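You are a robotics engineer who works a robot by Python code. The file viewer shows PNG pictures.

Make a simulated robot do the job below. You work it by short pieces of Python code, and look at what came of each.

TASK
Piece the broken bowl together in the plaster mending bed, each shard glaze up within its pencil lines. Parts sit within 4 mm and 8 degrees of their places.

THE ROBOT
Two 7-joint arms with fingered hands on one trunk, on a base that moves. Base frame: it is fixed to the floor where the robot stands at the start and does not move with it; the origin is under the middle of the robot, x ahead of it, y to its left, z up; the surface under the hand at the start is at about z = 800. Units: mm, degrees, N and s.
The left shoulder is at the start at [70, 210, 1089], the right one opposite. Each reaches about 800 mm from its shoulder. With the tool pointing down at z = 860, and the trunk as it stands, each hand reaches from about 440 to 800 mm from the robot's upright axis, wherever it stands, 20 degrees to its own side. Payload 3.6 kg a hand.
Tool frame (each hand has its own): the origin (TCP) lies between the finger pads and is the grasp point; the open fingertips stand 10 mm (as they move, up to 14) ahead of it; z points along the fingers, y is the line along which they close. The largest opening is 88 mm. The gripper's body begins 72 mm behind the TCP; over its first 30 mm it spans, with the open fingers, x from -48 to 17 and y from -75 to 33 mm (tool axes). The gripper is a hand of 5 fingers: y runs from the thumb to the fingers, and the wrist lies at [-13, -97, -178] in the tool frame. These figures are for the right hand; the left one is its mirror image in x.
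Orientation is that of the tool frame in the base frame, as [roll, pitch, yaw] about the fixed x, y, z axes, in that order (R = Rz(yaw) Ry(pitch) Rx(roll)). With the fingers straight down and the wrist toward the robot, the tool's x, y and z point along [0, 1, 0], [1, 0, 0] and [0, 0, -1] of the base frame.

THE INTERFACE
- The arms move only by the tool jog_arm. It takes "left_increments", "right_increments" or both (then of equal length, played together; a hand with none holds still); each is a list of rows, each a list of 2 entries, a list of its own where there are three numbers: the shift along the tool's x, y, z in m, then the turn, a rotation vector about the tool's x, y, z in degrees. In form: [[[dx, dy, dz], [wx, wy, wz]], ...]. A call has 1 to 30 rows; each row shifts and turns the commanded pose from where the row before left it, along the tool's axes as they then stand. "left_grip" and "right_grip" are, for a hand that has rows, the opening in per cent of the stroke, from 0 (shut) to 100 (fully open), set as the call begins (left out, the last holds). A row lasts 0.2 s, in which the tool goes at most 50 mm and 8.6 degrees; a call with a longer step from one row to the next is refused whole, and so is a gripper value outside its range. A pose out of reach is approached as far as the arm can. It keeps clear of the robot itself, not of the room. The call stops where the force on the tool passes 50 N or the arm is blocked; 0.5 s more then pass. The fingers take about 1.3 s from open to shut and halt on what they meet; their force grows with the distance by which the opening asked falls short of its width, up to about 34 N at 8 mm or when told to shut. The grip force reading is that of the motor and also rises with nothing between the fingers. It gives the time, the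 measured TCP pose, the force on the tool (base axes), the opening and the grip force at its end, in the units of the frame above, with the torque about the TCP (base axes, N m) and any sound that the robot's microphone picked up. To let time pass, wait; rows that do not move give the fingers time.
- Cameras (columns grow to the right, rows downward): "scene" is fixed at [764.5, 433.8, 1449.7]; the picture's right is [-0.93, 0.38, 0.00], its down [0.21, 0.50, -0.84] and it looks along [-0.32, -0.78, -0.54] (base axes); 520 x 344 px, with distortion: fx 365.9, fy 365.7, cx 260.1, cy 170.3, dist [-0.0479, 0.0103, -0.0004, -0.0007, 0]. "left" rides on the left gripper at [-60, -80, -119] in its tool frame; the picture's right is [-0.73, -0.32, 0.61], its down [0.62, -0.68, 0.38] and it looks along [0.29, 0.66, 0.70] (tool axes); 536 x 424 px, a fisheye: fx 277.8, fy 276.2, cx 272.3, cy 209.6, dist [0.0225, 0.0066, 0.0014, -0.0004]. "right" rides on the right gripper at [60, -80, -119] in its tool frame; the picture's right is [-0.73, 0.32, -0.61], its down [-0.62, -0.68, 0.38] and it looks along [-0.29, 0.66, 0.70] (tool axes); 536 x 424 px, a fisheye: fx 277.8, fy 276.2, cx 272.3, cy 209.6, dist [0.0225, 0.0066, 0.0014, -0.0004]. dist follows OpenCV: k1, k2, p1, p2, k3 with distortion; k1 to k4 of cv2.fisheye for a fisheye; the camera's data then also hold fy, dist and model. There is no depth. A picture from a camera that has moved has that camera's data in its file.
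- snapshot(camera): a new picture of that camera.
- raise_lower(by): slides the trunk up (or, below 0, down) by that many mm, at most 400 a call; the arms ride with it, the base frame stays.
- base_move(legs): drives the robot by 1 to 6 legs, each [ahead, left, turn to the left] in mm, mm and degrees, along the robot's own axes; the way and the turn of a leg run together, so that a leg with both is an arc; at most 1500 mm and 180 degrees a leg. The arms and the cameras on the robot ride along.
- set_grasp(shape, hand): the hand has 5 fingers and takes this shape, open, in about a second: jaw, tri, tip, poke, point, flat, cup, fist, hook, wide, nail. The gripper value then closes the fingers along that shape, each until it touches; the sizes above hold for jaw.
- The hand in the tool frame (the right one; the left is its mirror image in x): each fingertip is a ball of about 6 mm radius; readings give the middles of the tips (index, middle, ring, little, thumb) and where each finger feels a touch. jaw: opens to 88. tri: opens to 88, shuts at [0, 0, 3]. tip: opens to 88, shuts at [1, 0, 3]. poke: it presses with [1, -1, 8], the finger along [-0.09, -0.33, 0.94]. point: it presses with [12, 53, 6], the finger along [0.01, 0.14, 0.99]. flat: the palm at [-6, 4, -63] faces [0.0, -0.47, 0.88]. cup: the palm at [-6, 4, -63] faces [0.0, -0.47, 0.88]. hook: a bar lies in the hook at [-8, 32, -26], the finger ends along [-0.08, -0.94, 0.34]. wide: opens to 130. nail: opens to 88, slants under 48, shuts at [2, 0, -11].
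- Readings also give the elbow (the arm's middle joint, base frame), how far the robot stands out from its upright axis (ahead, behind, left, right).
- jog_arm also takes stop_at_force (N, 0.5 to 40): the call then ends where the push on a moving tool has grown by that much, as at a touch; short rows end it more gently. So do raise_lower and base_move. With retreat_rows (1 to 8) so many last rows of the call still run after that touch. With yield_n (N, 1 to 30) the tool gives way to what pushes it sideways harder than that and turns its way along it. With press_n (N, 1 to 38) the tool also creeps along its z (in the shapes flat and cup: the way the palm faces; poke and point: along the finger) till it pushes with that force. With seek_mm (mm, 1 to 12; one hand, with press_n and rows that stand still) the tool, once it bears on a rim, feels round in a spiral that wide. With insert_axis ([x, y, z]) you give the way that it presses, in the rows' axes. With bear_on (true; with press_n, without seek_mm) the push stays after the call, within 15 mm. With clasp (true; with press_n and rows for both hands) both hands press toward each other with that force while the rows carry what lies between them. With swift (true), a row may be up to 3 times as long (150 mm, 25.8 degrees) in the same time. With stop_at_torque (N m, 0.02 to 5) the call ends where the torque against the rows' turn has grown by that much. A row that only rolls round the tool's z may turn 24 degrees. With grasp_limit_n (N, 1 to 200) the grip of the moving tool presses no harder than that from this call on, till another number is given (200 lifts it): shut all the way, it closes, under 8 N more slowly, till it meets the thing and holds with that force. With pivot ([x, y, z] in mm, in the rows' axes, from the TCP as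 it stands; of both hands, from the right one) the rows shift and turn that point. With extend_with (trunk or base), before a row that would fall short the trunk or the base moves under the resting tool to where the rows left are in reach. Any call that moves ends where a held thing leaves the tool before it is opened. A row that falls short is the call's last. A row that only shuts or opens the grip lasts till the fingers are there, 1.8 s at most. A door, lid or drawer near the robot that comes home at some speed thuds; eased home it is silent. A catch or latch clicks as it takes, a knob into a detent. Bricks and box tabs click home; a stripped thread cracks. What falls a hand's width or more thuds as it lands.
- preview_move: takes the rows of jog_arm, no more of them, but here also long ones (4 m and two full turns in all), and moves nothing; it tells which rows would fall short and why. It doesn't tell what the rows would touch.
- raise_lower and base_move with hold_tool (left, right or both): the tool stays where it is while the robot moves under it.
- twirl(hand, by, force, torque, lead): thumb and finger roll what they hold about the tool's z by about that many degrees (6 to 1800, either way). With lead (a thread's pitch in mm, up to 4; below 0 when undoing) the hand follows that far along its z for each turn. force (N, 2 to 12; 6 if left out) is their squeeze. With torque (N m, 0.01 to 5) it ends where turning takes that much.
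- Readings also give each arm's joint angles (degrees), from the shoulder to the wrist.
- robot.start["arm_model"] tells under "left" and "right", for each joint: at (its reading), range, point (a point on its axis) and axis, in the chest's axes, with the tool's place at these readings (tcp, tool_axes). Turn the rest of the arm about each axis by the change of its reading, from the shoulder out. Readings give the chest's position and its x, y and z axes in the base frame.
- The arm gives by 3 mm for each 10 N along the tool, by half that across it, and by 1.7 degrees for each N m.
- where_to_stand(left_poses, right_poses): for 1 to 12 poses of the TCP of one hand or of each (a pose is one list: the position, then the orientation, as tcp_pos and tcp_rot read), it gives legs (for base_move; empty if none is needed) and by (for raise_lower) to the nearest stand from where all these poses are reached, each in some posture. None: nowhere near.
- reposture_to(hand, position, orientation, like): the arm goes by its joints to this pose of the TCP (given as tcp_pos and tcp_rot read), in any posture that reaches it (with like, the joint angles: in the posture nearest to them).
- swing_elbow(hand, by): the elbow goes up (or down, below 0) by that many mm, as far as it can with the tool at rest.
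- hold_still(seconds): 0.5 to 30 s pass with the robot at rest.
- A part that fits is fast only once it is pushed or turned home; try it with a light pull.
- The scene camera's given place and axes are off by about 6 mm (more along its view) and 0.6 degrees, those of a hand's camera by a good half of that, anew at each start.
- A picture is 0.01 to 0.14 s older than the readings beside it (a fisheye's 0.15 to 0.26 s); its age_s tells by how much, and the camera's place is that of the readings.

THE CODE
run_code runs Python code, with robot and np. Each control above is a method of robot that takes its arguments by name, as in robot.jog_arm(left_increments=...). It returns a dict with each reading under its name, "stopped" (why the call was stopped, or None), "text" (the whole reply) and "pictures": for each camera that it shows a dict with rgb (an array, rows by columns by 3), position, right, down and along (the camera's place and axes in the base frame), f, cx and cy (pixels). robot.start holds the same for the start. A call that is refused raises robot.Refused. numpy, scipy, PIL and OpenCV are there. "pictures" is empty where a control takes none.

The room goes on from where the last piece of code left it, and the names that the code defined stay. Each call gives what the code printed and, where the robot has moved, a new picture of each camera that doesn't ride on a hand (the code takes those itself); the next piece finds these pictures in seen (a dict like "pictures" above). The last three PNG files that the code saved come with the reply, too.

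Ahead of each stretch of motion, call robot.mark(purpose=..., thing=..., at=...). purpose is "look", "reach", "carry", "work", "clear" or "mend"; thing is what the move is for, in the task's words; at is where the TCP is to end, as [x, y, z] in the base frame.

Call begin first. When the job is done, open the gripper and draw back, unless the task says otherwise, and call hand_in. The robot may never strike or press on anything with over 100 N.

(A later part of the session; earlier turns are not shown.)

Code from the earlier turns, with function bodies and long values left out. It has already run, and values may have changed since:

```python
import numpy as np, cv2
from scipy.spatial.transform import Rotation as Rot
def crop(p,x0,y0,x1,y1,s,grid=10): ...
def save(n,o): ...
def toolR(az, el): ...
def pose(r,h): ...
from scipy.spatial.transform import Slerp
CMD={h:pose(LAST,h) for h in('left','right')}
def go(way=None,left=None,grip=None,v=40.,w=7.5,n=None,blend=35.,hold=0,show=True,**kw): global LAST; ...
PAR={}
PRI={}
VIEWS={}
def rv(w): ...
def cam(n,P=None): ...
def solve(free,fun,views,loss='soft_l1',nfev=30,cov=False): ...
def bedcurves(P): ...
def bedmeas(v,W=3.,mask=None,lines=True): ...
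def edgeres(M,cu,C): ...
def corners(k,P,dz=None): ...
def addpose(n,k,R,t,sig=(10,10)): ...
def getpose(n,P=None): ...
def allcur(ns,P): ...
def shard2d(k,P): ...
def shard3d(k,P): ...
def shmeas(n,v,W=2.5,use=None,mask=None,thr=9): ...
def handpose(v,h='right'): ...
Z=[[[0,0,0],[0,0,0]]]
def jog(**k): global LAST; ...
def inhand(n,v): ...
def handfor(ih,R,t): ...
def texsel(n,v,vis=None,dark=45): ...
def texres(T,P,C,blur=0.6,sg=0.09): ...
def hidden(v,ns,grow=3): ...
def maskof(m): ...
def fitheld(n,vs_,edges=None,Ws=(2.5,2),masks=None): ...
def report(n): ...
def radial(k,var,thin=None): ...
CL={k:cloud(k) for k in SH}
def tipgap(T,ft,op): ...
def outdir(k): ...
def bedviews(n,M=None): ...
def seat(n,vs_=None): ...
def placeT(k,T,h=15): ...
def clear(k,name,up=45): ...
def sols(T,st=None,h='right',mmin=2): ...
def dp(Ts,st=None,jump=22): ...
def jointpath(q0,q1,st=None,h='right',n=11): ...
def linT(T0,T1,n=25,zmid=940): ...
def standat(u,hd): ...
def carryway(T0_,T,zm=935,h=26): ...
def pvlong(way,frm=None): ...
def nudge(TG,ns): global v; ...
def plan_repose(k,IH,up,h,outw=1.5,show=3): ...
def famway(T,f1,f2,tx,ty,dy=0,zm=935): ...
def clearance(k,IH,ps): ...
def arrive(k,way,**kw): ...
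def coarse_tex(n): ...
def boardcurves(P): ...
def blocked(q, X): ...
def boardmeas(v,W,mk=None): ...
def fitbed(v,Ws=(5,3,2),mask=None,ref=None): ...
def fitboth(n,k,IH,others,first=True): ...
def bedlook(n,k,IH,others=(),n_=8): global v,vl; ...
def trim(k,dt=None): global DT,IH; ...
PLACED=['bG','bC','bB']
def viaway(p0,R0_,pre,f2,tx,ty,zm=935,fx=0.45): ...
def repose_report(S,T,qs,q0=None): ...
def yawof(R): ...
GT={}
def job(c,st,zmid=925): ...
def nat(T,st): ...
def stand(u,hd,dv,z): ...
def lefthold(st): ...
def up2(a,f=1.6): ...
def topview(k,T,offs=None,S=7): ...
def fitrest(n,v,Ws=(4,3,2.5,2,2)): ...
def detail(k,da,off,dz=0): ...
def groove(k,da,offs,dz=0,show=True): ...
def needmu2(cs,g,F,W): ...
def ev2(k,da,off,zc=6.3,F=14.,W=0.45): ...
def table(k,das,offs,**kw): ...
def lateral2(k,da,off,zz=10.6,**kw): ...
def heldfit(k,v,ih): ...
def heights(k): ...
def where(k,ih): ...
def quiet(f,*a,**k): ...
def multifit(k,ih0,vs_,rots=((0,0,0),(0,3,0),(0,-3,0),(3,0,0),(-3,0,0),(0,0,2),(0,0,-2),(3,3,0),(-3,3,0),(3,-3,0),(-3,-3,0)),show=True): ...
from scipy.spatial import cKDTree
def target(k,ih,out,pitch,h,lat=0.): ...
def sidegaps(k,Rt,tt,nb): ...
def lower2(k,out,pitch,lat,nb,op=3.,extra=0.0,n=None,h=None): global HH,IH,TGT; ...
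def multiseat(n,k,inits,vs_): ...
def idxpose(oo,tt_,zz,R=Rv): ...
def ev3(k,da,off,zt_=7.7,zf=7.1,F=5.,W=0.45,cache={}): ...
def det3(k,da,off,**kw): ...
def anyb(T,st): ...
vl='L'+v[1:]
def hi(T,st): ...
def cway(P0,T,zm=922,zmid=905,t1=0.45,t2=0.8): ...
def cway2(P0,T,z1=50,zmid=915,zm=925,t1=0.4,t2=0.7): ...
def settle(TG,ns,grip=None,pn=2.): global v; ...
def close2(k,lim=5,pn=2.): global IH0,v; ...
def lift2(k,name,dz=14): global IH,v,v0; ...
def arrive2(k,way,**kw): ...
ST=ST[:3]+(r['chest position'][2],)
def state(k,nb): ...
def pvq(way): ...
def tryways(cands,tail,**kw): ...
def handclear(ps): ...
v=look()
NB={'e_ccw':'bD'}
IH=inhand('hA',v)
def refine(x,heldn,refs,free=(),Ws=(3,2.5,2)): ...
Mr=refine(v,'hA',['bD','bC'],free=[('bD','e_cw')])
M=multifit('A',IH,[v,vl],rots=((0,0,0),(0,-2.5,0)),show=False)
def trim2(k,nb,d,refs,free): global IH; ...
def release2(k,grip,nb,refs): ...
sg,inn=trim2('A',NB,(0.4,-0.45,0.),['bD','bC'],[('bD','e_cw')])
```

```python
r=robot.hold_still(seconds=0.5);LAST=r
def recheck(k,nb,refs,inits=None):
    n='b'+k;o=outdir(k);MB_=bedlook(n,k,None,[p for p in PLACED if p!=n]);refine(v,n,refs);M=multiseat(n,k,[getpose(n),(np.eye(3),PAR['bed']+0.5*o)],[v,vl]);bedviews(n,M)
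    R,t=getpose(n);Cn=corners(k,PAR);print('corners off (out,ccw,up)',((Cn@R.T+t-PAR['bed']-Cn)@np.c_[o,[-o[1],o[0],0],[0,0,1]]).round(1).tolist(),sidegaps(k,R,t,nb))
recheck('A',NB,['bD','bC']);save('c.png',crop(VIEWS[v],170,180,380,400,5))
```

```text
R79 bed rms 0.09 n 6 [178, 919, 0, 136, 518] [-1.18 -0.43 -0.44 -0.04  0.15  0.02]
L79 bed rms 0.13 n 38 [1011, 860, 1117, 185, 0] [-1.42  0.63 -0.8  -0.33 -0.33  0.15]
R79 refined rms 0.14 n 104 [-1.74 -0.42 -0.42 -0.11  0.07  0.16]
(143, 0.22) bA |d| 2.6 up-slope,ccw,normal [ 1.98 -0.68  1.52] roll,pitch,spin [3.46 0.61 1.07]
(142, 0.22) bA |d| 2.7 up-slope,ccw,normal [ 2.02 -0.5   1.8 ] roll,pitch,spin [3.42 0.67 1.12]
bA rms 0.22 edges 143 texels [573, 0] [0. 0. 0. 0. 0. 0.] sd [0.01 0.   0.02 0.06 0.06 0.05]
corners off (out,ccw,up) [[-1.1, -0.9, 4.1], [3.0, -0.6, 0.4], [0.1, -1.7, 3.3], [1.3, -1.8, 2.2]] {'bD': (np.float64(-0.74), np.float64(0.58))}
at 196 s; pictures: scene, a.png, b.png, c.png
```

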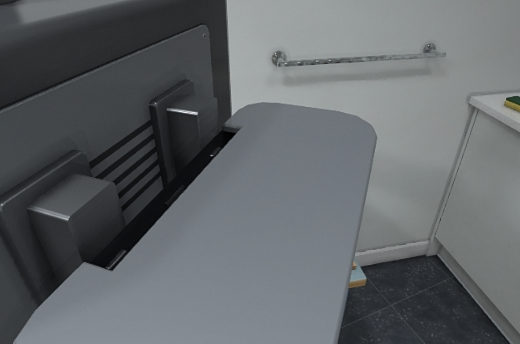

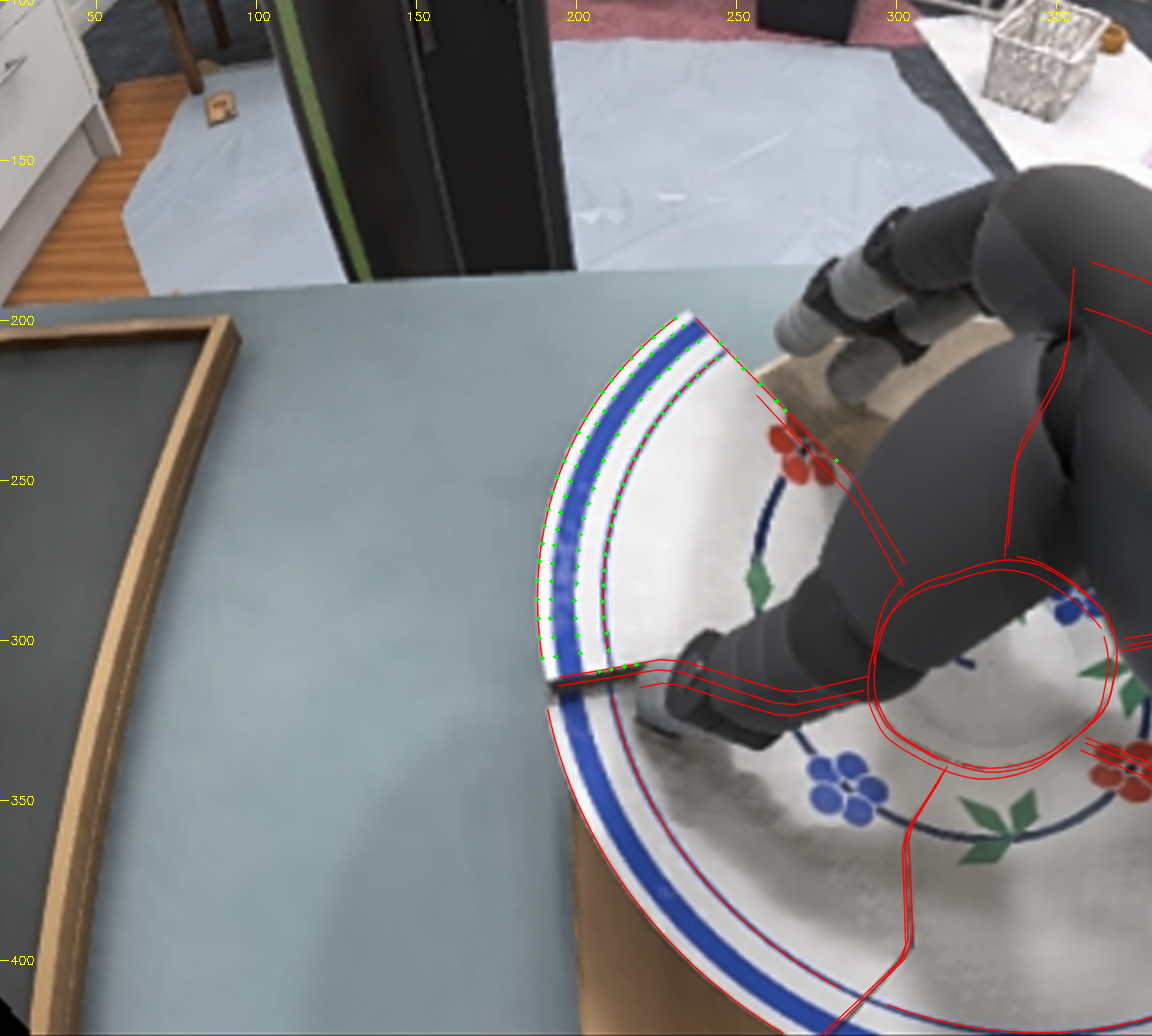

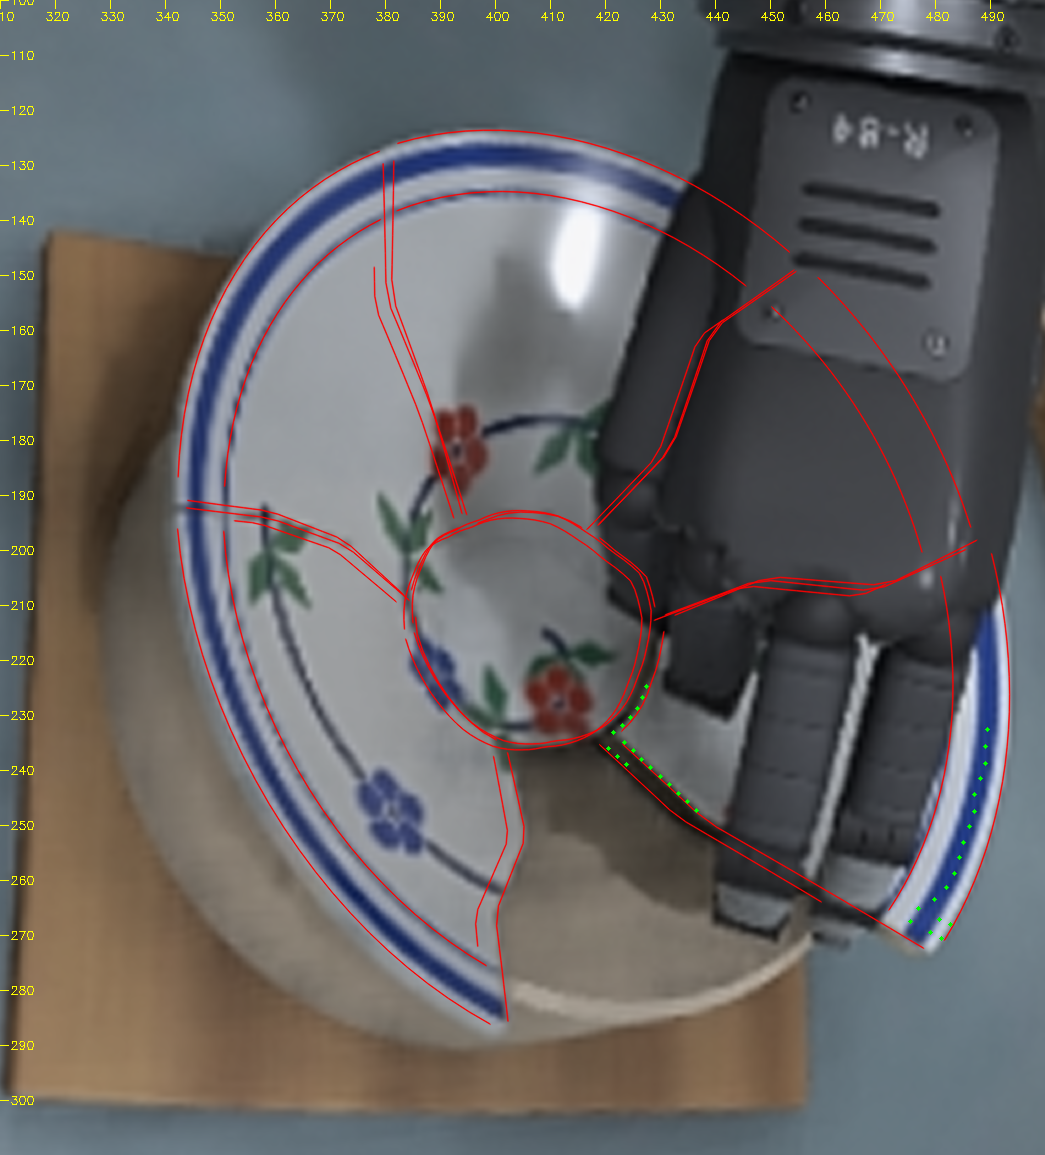

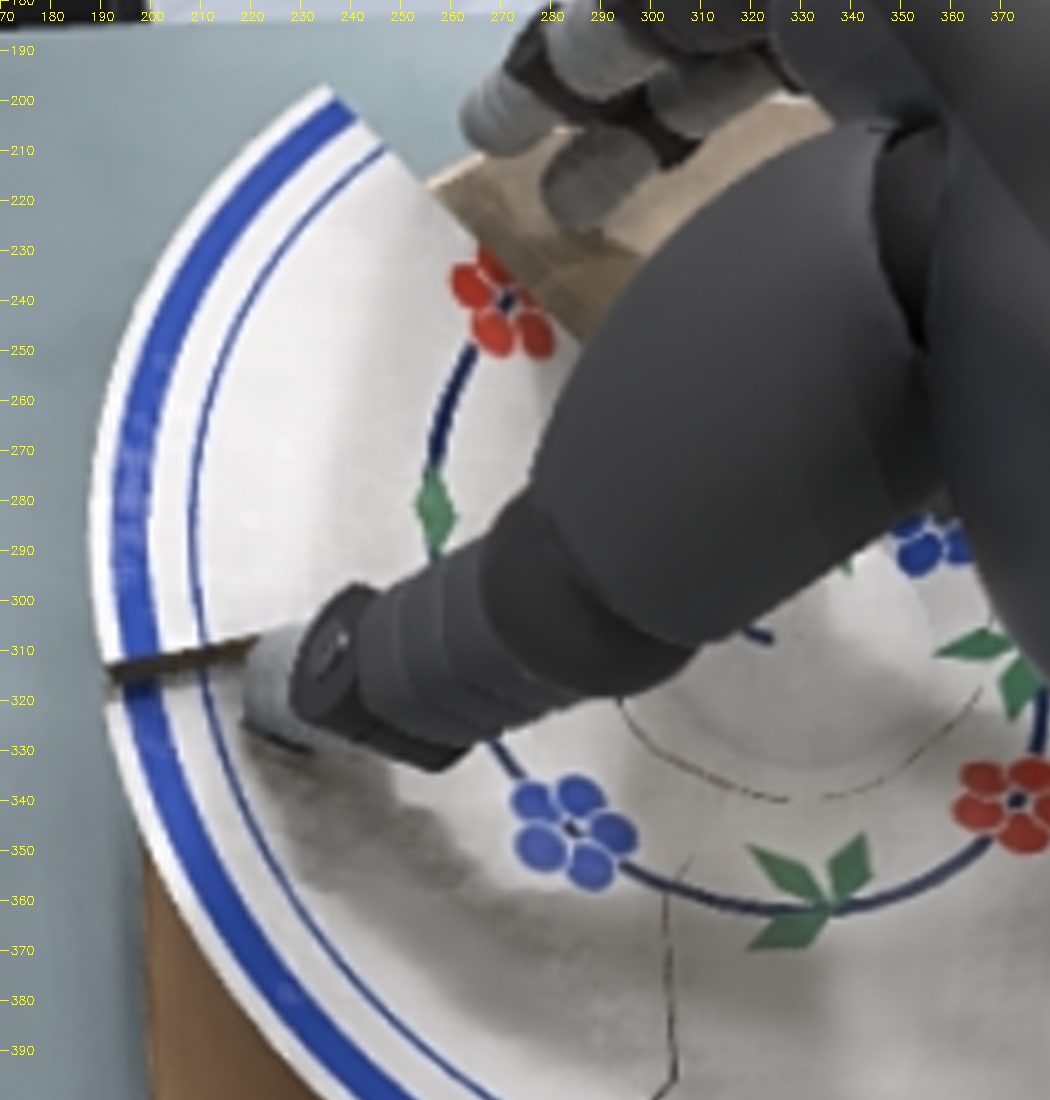

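```python
a=handpose(v);R,t=getpose('bA');Rn,tn=getpose('bD');cuA=shard3d('A',PAR);cuD=shard3d('D',PAR)
XA=cuA['e_ccw']@R.T+t;XAb=cuA['e_ccw_b']@R.T+t;XD=cuD['e_cw']@Rn.T+tn;N=(np.c_[shard2d('D',PAR)['e_cw'][1],np.zeros(len(XD))]@Rn.T)
j=cKDTree(XD[:,:2]).query(XAb[:,:2])[1]
print('r, plan gap of A bottom edge to D, height of A bottom over D top');print(np.c_[np.hypot(*(XAb-PAR['bed'])[:,:2].T),((XAb-XD[j])*N[j]).sum(1),XAb[:,2]-XD[j,2]-0.618*(np.hypot(*(XAb-PAR['bed'])[:,:2].T)-np.hypot(*(XD[j]-PAR['bed'])[:,:2].T))].round(1)[::2].tolist())
tl=lambda X:(X-a[0])@a[1]
print('A top edge, tool frame',tl(XA)[::3].round(1).tolist());print('D top edge',tl(XD)[::3].round(1).tolist());print('A other top edge',tl(cuA['e_cw']@R.T+t)[::3].round(1).tolist());print(LAST['right_fingertips'])
ft=np.array(LAST['right_fingertips'])
for dy,dz in((0,0),(2,0.8),(4,1.5),(6,2),(8,2.5)):
    T=(a[0]+a[1]@[0,dy,dz],a[1]);cb=np.array([ft[4,0],ft[4,1],3.0])@T[1].T+T[0];print(dy,dz,'tip gaps',tipgap(T,ft,0).round(1),'thumb ball to A',round(np.linalg.norm(CL['A'][0]@R.T+t-cb,axis=1).min()-5.5,1))
```

```text
r, plan gap of A bottom edge to D, height of A bottom over D top
[[30.0, 1.0, -1.1], [33.9, 0.9, -1.0], [37.8, 0.7, -0.9], [41.8, 0.6, -0.8], [45.7, 0.5, -0.8], [51.7, 0.8, -0.8], [55.7, 0.6, -0.9], [59.8, 0.5, -1.0], [63.9, 0.3, -1.1], [70.2, -0.3, -1.1], [74.2, -0.4, -1.0], [78.2, -0.5, -0.9], [82.3, -0.7, -0.8], [86.4, -0.8, -0.7]]
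A top edge, tool frame [[-40.1, -13.4, 10.3], [-34.5, -17.8, 9.6], [-29.0, -22.2, 8.8], [-21.1, -27.2, 8.3], [-13.9, -29.0, 8.8], [-6.7, -30.8, 9.4], [2.4, -34.3, 9.6], [8.0, -39.2, 8.7], [13.6, -44.1, 7.8]]
D top edge [[-42.6, -15.0, 13.6], [-36.9, -19.3, 13.0], [-31.2, -23.6, 12.4], [-23.1, -28.4, 11.9], [-15.9, -30.0, 12.5], [-8.6, -31.6, 13.0], [0.4, -34.8, 13.2], [6.1, -39.5, 12.5], [11.9, -44.3, 11.8]]
A other top edge [[-42.1, 16.6, 13.2], [-35.3, 20.1, 13.3], [-28.4, 23.6, 13.5], [-19.1, 27.5, 13.9], [-11.4, 29.1, 14.6], [-3.7, 30.6, 15.2], [6.4, 32.7, 16.1], [13.7, 34.2, 16.7], [21.1, 35.7, 17.3]]
[[7.6, 41.2, 2.3], [-7.2, 39.8, 3.8], [-20.6, -6.0, -47.0], [-31.2, -7.4, -51.8], [0.3, -40.8, 1.9]]
0 0 tip gaps [ 7.7  5.6 -0.5] thumb ball to A 3.2
2 0.8 tip gaps [ 6.5  3.9 -0.5] thumb ball to A 1.7
4 1.5 tip gaps [ 5.9  2.3 -0.5] thumb ball to A 0.4
6 2 tip gaps [ 5.5  1.  -0.4] thumb ball to A -0.6
8 2.5 tip gaps [ 6.9 -0.4 -0.2] thumb ball to A -1.2
at 196 s; pictures: none, as the robot has not moved
```

```python
robot.mark(purpose='mend',thing='wall shard leaning on its neighbour',at=[float(x) for x in CMD['right'][0]+CMD['right'][1]@[0,0,4]])
jog(right_increments=Z*8,right_grip=52.,press_n=3.)
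CMD['right']=pose(LAST,'right')
recheck('A',NB,['bD','bC']);save('c.png',crop(VIEWS[v],170,180,380,400,5))
```

```text
t 198.3 stopped None {'right_tcp_pos': [815.0, -228.1, 879.3], 'right_tcp_rot': [-180.0, -35.4, 143.3], 'right_contact_force': [1.5, -0.6, 3.7], 'right_mean force': [0.49, -0.36, 1.12], 'right_wrist_torque': [-0.05, 0.07, 0.12], 'right_gripper_width': 46.2, 'right_finger_force': 0.1, 'right_shape': 'tri', 'right_fingertips': [[7.4, 28.8, 3.3], [-6.5, 29.9, 2.7], [-20.6, -6.0, -47.0], [-30.2, -6.8, -51.4], [1.0, -30.2, 2.0]], 'right_touch': [None, None, None, None, [2.1, -33.4, 10.0]], 'right_joint angles': [60.4, 47.2, -112.8, 53.4, -41.4, 80.1, 82.3], 'right_elbow': [702.2, -227.3, 1229.9], "right joints allow a turn about the tool's z of": [60.0, 0.0], 'chest position': [794.3, 254.9, 1352.3]}
R80 bed rms 0.21 n 4 [331, 919, 0, 128, 546] [-0.41 -0.18 -0.09 -0.37  0.13  0.02]
L80 bed rms 0.14 n 40 [1010, 866, 1117, 185, 0] [-1.5   0.43 -0.85 -0.31 -0.37  0.12]
R80 refined rms 0.18 n 99 [-1.09 -0.88 -0.12 -0.71  0.18  0.04]
(149, 0.42) bA |d| 1.2 up-slope,ccw,normal [ 0.12 -0.88  0.76] roll,pitch,spin [ 0.67 -0.16 -0.94]
(137, 0.3) bA |d| 1.3 up-slope,ccw,normal [-0.07 -1.32 -0.04] roll,pitch,spin [ 0.01 -0.29 -0.64]
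bA rms 0.3 edges 137 texels [478, 30] [ 0.05  0.1  -0.03  0.1   0.03 -0.1 ] sd [0.02 0.02 0.05 0.15 0.05 0.04]
corners off (out,ccw,up) [[0.4, -1.7, 0.2], [-0.6, -1.7, -0.2], [0.2, -0.9, -0.3], [-0.0, -0.9, -0.4]] {'bD': (np.float64(0.8), np.float64(0.91))}
at 198 s; pictures: scene, a.png, b.png, c.png
```

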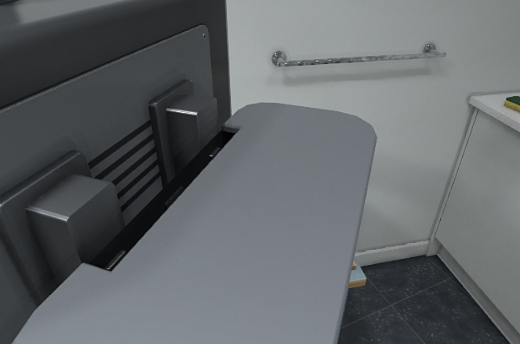

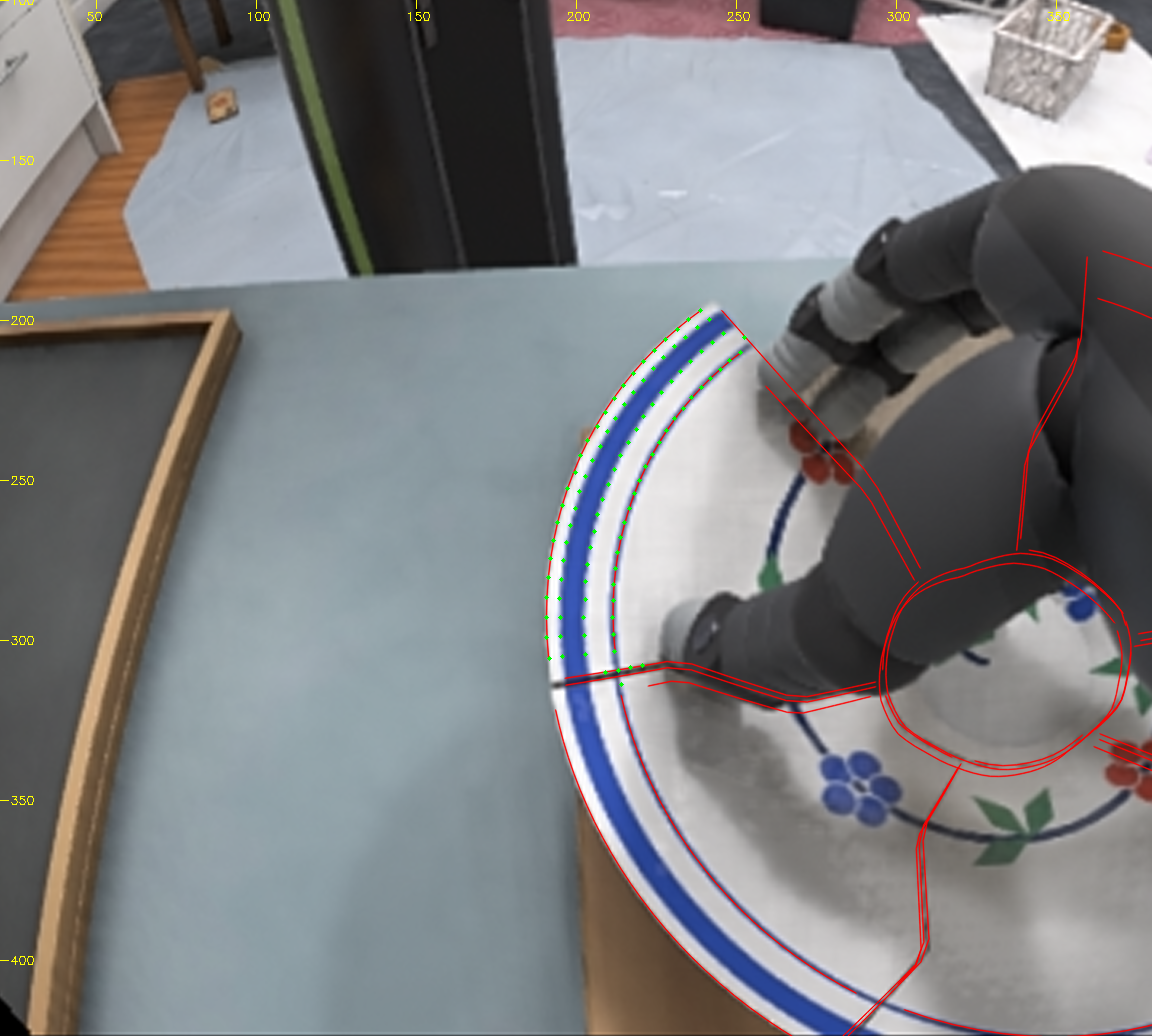

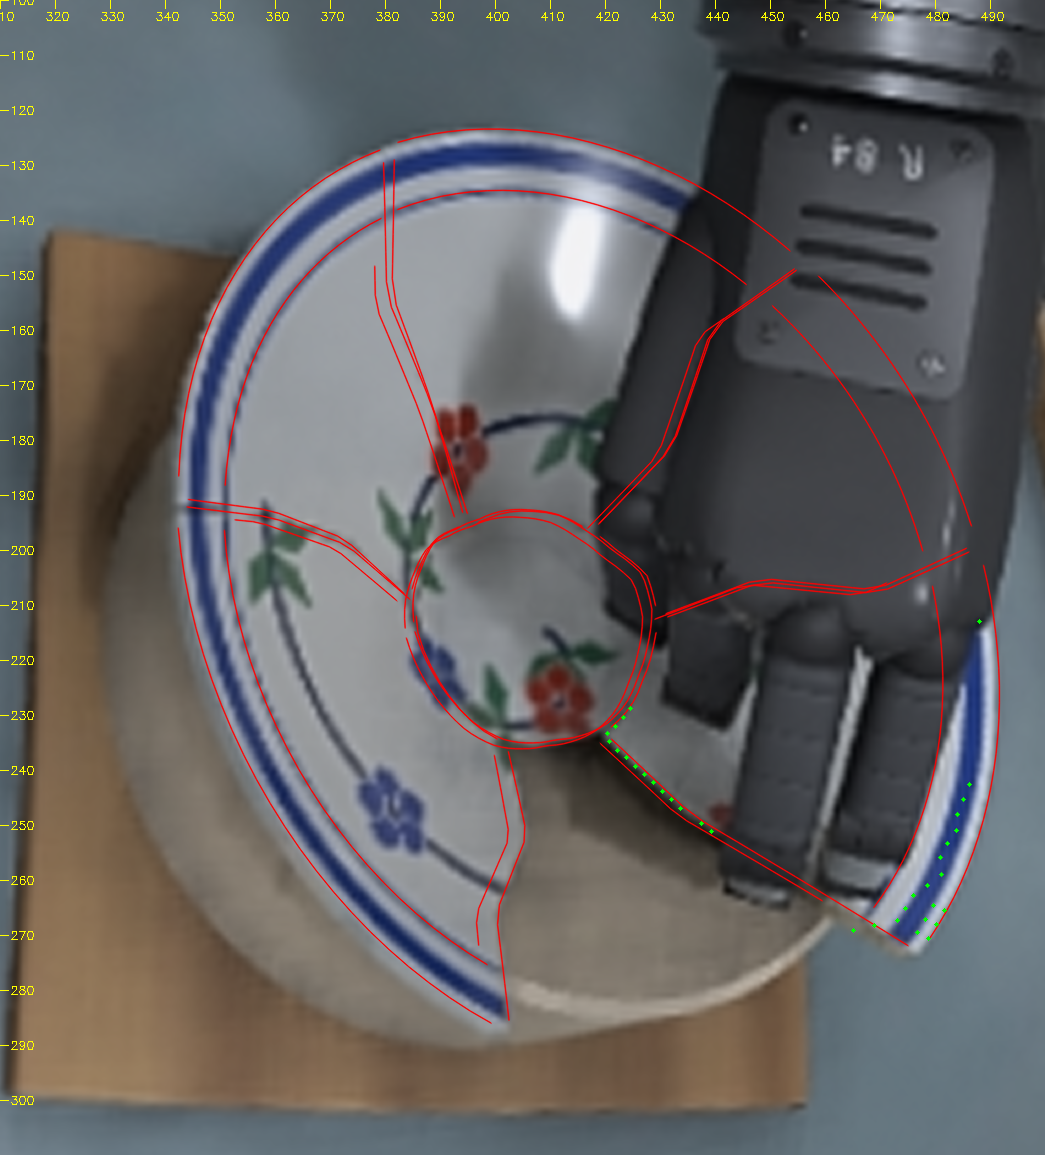

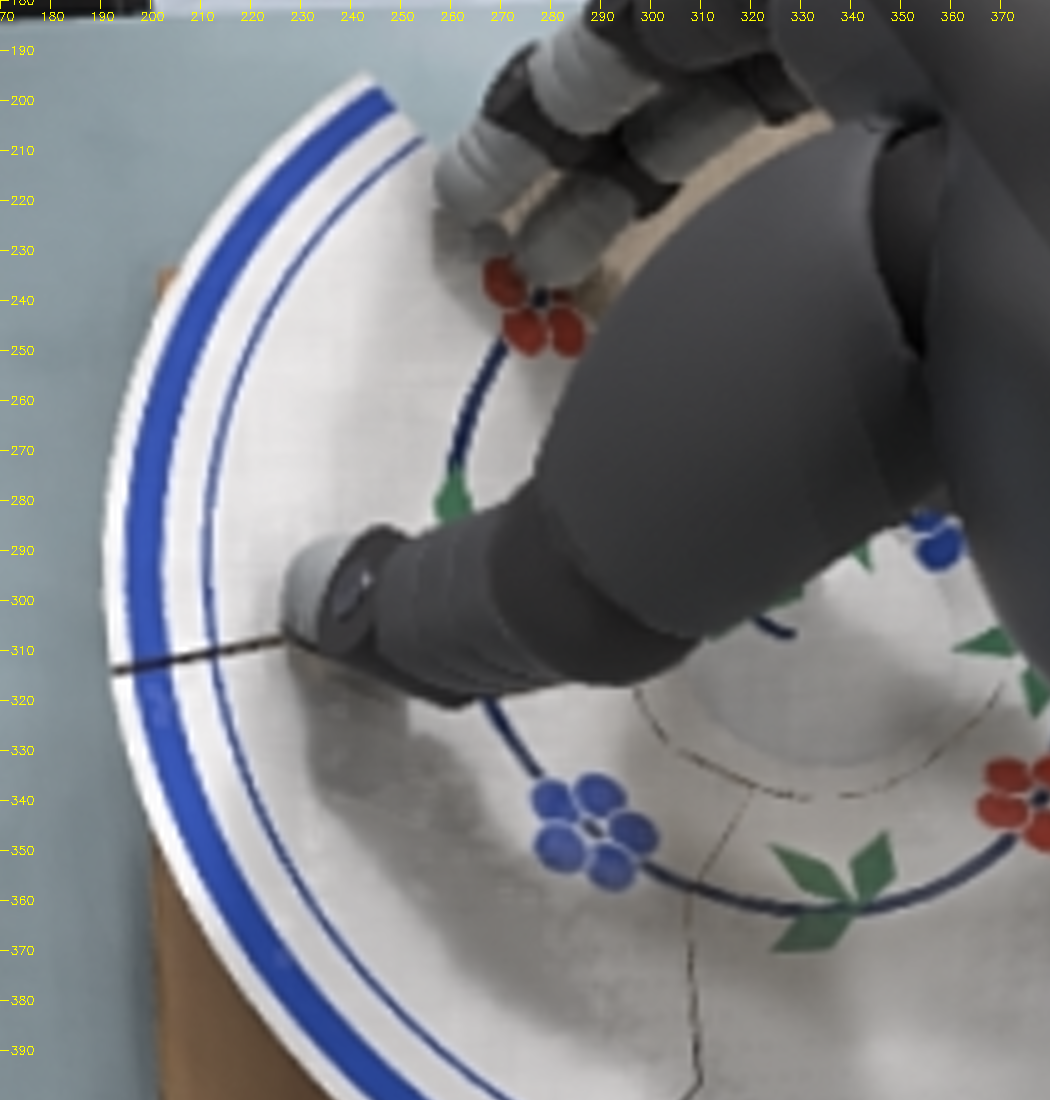

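```python
PLACED.append('bA');K='E'
for da in(282,284,286):
    for off in(-1,0.5,2):e=ev3('E',da,off);print(da,off,e[0].round(),round(e[2],1),[c[1].round(2).tolist() for c in e[1]])
def lateral3(k,da,off,zz=10.4,**kw):
    ang,cs,wd,B,o=ev3(k,da,off,**kw);ym=(cs[0][2][1]+max(cs[1][2][1],cs[2][2][1]))/2;p=o+B@[off,ym,0];p[2]=PAR['zt'][0]+zz
    return (p,toolR(radial(k,'in')[1]['az']+da,0.3)),dict(ang=ang.round(0),wd=round(wd,1),h=np.round([c[3] for c in cs],2),y=np.round([c[2][1]-ym for c in cs],1))
TG,info=lateral3('E',284,0.5);print(TG[0],yawof(TG[1]),info);Tq=placeT('E',TG,14);GT['E']=(TG,Tq)
for z in(1100,1130,1160,1190,1220):
    st=ST[:3]+(z,);o_=job('E',st);print(z,round(anyb(TG,st)),round(anyb(Tq,st)),round(lefthold(st)),o_[0] if o_ else None)
Q,m,E=sols(TG,ST[:3]+(1150,),mmin=0);print([(q.round().astype(int).tolist(),round(mm),int(e[2])) for q,mm,e in zip(Q,m,E)][::5])
LAST['right_fingertips']=[[7,50,2.5],[-7,50,2.5],[0,0,0],[0,0,0],[0,-50,1]];save('a.png',topview('E',TG))
```

```text
282 -1 [34. 30. 33.] 77.2 [[-0.39, 0.85, -0.35], [-0.43, -0.89, -0.14], [-0.52, -0.83, -0.2]]
282 0.5 [32. 35. 34.] 75.6 [[-0.37, 0.86, -0.34], [-0.5, -0.85, -0.15], [-0.54, -0.82, -0.21]]
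282 2 [33. 34. 35.] 74.0 [[-0.4, 0.86, -0.33], [-0.52, -0.84, -0.16], [-0.52, -0.83, -0.22]]
284 -1 [31. 18. 30.] 77.5 [[-0.33, 0.88, -0.34], [-0.17, -0.98, 0.04], [-0.55, -0.81, -0.19]]
284 0.5 [31. 32. 31.] 76.4 [[-0.36, 0.88, -0.33], [-0.42, -0.9, -0.1], [-0.54, -0.82, -0.2]]
284 2 [32. 36. 36.] 74.9 [[-0.35, 0.86, -0.36], [-0.55, -0.82, -0.15], [-0.53, -0.82, -0.21]]
286 -1 [30. 18. 29.] 77.4 [[-0.32, 0.89, -0.32], [0.06, -0.98, 0.21], [-0.59, -0.78, -0.22]]
286 0.5 [31. 17. 30.] 76.8 [[-0.31, 0.88, -0.36], [-0.15, -0.98, 0.08], [-0.57, -0.8, -0.19]]
286 2 [31. 31. 32.] 75.8 [[-0.32, 0.88, -0.35], [-0.4, -0.91, -0.05], [-0.57, -0.8, -0.2]]
[ 507.69 -402.66  816.92] -1.3000000000000351 {'ang': array([31., 32., 31.]), 'wd': np.float64(76.4), 'h': array([0.39, 0.04, 0.04]), 'y': array([-44.2,  44.2,  34.8])}
1100 9 32 21 (np.float64(6.7), array([  7., 101., -68.,  52.,   3.,  72.,  57.]), array([-28., 112.,  -4., 109.,  -9.,  49., 109.]), array([ 498., -173., 1137.]), array([ 567., -207., 1189.]))
1130 10 29 21 (np.float64(8.4), array([ 13.,  96., -72.,  49.,  -0.,  71.,  57.]), array([-37., 113.,   0., 107.,  -6.,  47., 103.]), array([ 497., -175., 1140.]), array([ 579., -216., 1208.]))
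1160 10 29 21 (np.float64(9.4), array([  8.,  91., -68.,  44.,  -0.,  71.,  56.]), array([  89.,   84., -116.,  105.,  -35.,   52.,  123.]), array([ 502., -179., 1143.]), array([ 539., -205., 1148.]))
1190 8 31 21 (np.float64(8.4), array([ 20.,  85., -80.,  36.,  -0.,  73.,  54.]), array([  80.,   81., -112.,  102.,  -33.,   50.,  118.]), array([ 512., -182., 1143.]), array([ 549., -211., 1168.]))
1220 2 33 20 (np.float64(2.2), array([  43.,   75., -132.,   24.,   29.,   78.,   47.]), array([  75.,   78., -112.,   98.,  -30.,   48.,  113.]), array([ 543., -195., 1136.]), array([ 561., -216., 1189.]))
[([102, 96, -144, 45, 161, -72, -116], 3, 1124), ([95, 95, -140, 45, -16, 72, 63], 7, 1128), ([68, 94, -120, 45, -9, 71, 60], 10, 1135), ([45, 93, -100, 45, -5, 71, 58], 10, 1138), ([22, 93, -80, 45, -2, 71, 57], 10, 1141), ([-2, 94, -60, 45, 2, 71, 55], 10, 1144), ([-28, 95, -40, 45, 10, 71, 53], 10, 1148), ([163, 86, 132, 45, 6, 71, 54], 7, 1146)]
at 198 s; pictures: a.png
```

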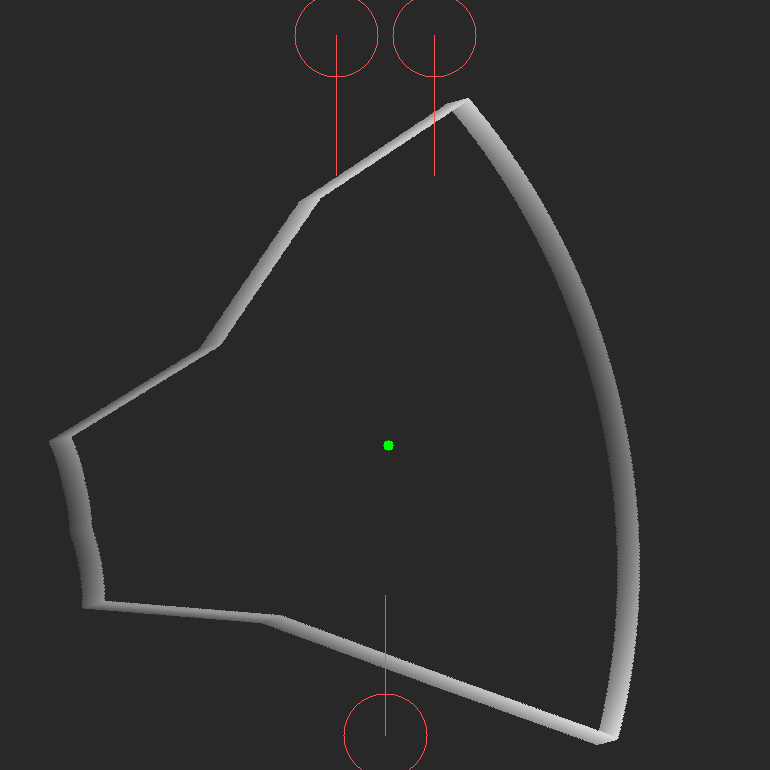

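```python
p0,R0_=CMD['right'];o=outdir('A');tg=np.array([-o[1],o[0],0]);nrm=np.r_[-0.35*o[:2],0.93]
wayc=[(p0+nrm*13,rv(tg*2)@R0_),(p0+nrm*13+[0,0,33],rv(tg*12)@R0_)]
DZ=185;pre=(TG[0]+[0,0,24],TG[1]);R,t=getpose('tE');ihE=(TG[1].T@R,TG[1].T@(t-TG[0]));L=(TG[0]+[0,0,12],TG[1])
Ta=handfor(ihE,*target('E',ihE,3,0,24));Tb=handfor(ihE,*target('E',ihE,3,0,13));up=lambda w:[(p+[0,0,DZ],R) for p,R in w]
for fx,zm in((0.6,905),(0.75,895),(0.45,915)):
    mid=viaway(*wayc[-1],pre,0.8,0,0,zm=zm,fx=fx)[0];w1=[(np.r_[wayc[-1][0][:2]*0.7+0.3*pre[0][:2],925],Slerp([0,1],Rot.from_matrix([wayc[-1][1],mid[1]]))(0.55).as_matrix()),mid]
    w2=[(pre[0]+[8,12,16],pre[1]),pre,TG,L];w3=cway2(L,Ta,z1=25,zmid=890,zm=925,t1=0.5,t2=0.9)+[Tb]
    print(fx,mid[0].round(),pvq(wayc+w1+up([mid]+w2+w3))[:150])
```

```text
0.6 [ 632. -334.  905.] every row is in reach
0.75 [ 585. -360.  895.] every row is in reach
0.45 [ 679. -308.  915.] every row is in reach
at 198 s; pictures: scene
```

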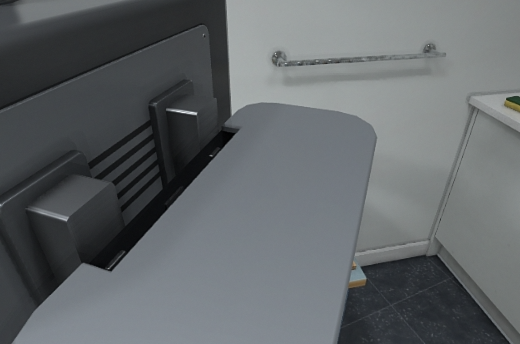

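```python
robot.mark(purpose='clear',thing='wall shard with the red flower',at=[float(a) for a in wayc[-1][0]])
r=go(wayc,v=22,blend=8,hold=1)
MB_=bedlook('bA',K,None,PLACED[:-1]);refine(v,'bA',['bD','bC']);refine(vl,'bA',['bB','bF','bC'])
PRI['bA']=(PAR['bA'].copy(),np.array([2,2,2,2,2,2.]));M=fitheld('bA',[v,vl])
for n in PLACED:report(n)
NB={'e_ccw':'bA','e_cw':'bB'}
for out in(0,2,3,4):print(out,sidegaps('E',np.eye(3),PAR['bed']+out*outdir('E'),NB))
bedviews('bA',M)
```

```text
right meas-cmd [-1.3  0.5 -0.7] [ 0.26  0.02 -0.57]
t 199.7 stopped None {'right_tcp_pos': [817.5, -230.0, 923.7], 'right_tcp_rot': [178.8, -23.6, 143.3], 'right_contact_force': [0.3, 1.3, 0.5], 'right_wrist_torque': [0.03, 0.0, 0.0], 'right_gripper_width': 46.3, 'right_finger_force': 0.0, 'right_shape': 'tri', 'right_fingertips': [[7.4, 28.8, 3.3], [-6.5, 29.9, 2.7], [-20.6, -6.0, -47.0], [-30.2, -6.8, -51.4], [1.0, -30.2, 2.0]], 'right_joint angles': [67.6, 61.4, -111.2, 75.8, -46.3, 69.9, 84.5], 'right_elbow': [641.6, -234.5, 1279.1], "right joints allow a turn about the tool's z of": [60.0, -30.0], 'chest position': [793.8, 254.5, 1352.2]}
R81 bed rms 0.11 n 24 [111, 919, 190, 185, 568] [-1.   -1.64 -1.11 -0.14  0.15  0.05]
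L81 bed rms 0.12 n 38 [1011, 919, 1117, 185, 568] [-1.68  0.74 -0.81 -0.33 -0.34  0.08]
R81 refined rms 0.18 n 163 [-1.23 -1.46 -1.46 -0.18  0.19  0.09]
L81 refined rms 0.14 n 168 [-1.68  0.75 -0.77 -0.36 -0.32  0.07]
bA rms 0.31 edges 190 texels [399, 681] [ 0.25  0.47 -0.09  0.27 -0.04 -0.16] sd [0.02 0.02 0.03 0.08 0.08 0.03]
bG offset [ 0.56 -0.01 -0.99] turn [ 0.26 -0.06  0.35]
bC |d| 1.0 up-slope,ccw,normal [-0.94  0.28  0.26] roll,pitch,spin [0.2  0.02 0.14]
bB |d| 1.0 up-slope,ccw,normal [-0.03  0.95 -0.13] roll,pitch,spin [ 0.76 -0.79  0.01]
bF |d| 0.6 up-slope,ccw,normal [-0.53 -0.35 -0.13] roll,pitch,spin [-0.93 -2.21 -0.59]
bD |d| 0.8 up-slope,ccw,normal [-0.44 -0.56 -0.36] roll,pitch,spin [-0.54 -0.38 -0.35]
bA |d| 1.9 up-slope,ccw,normal [-0.08 -1.85 -0.13] roll,pitch,spin [-0.29 -0.4  -0.64]
0 {'bA': (np.float64(-1.91), np.float64(-1.5)), 'bB': (np.float64(-0.74), np.float64(-0.63))}
2 {'bA': (np.float64(-0.61), np.float64(-0.31)), 'bB': (np.float64(0.05), np.float64(0.37))}
3 {'bA': (np.float64(-0.04), np.float64(0.19)), 'bB': (np.float64(0.43), np.float64(0.71))}
4 {'bA': (np.float64(0.35), np.float64(0.76)), 'bB': (np.float64(0.84), np.float64(1.09))}
at 200 s; pictures: scene, a.png, b.png, c.png
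```

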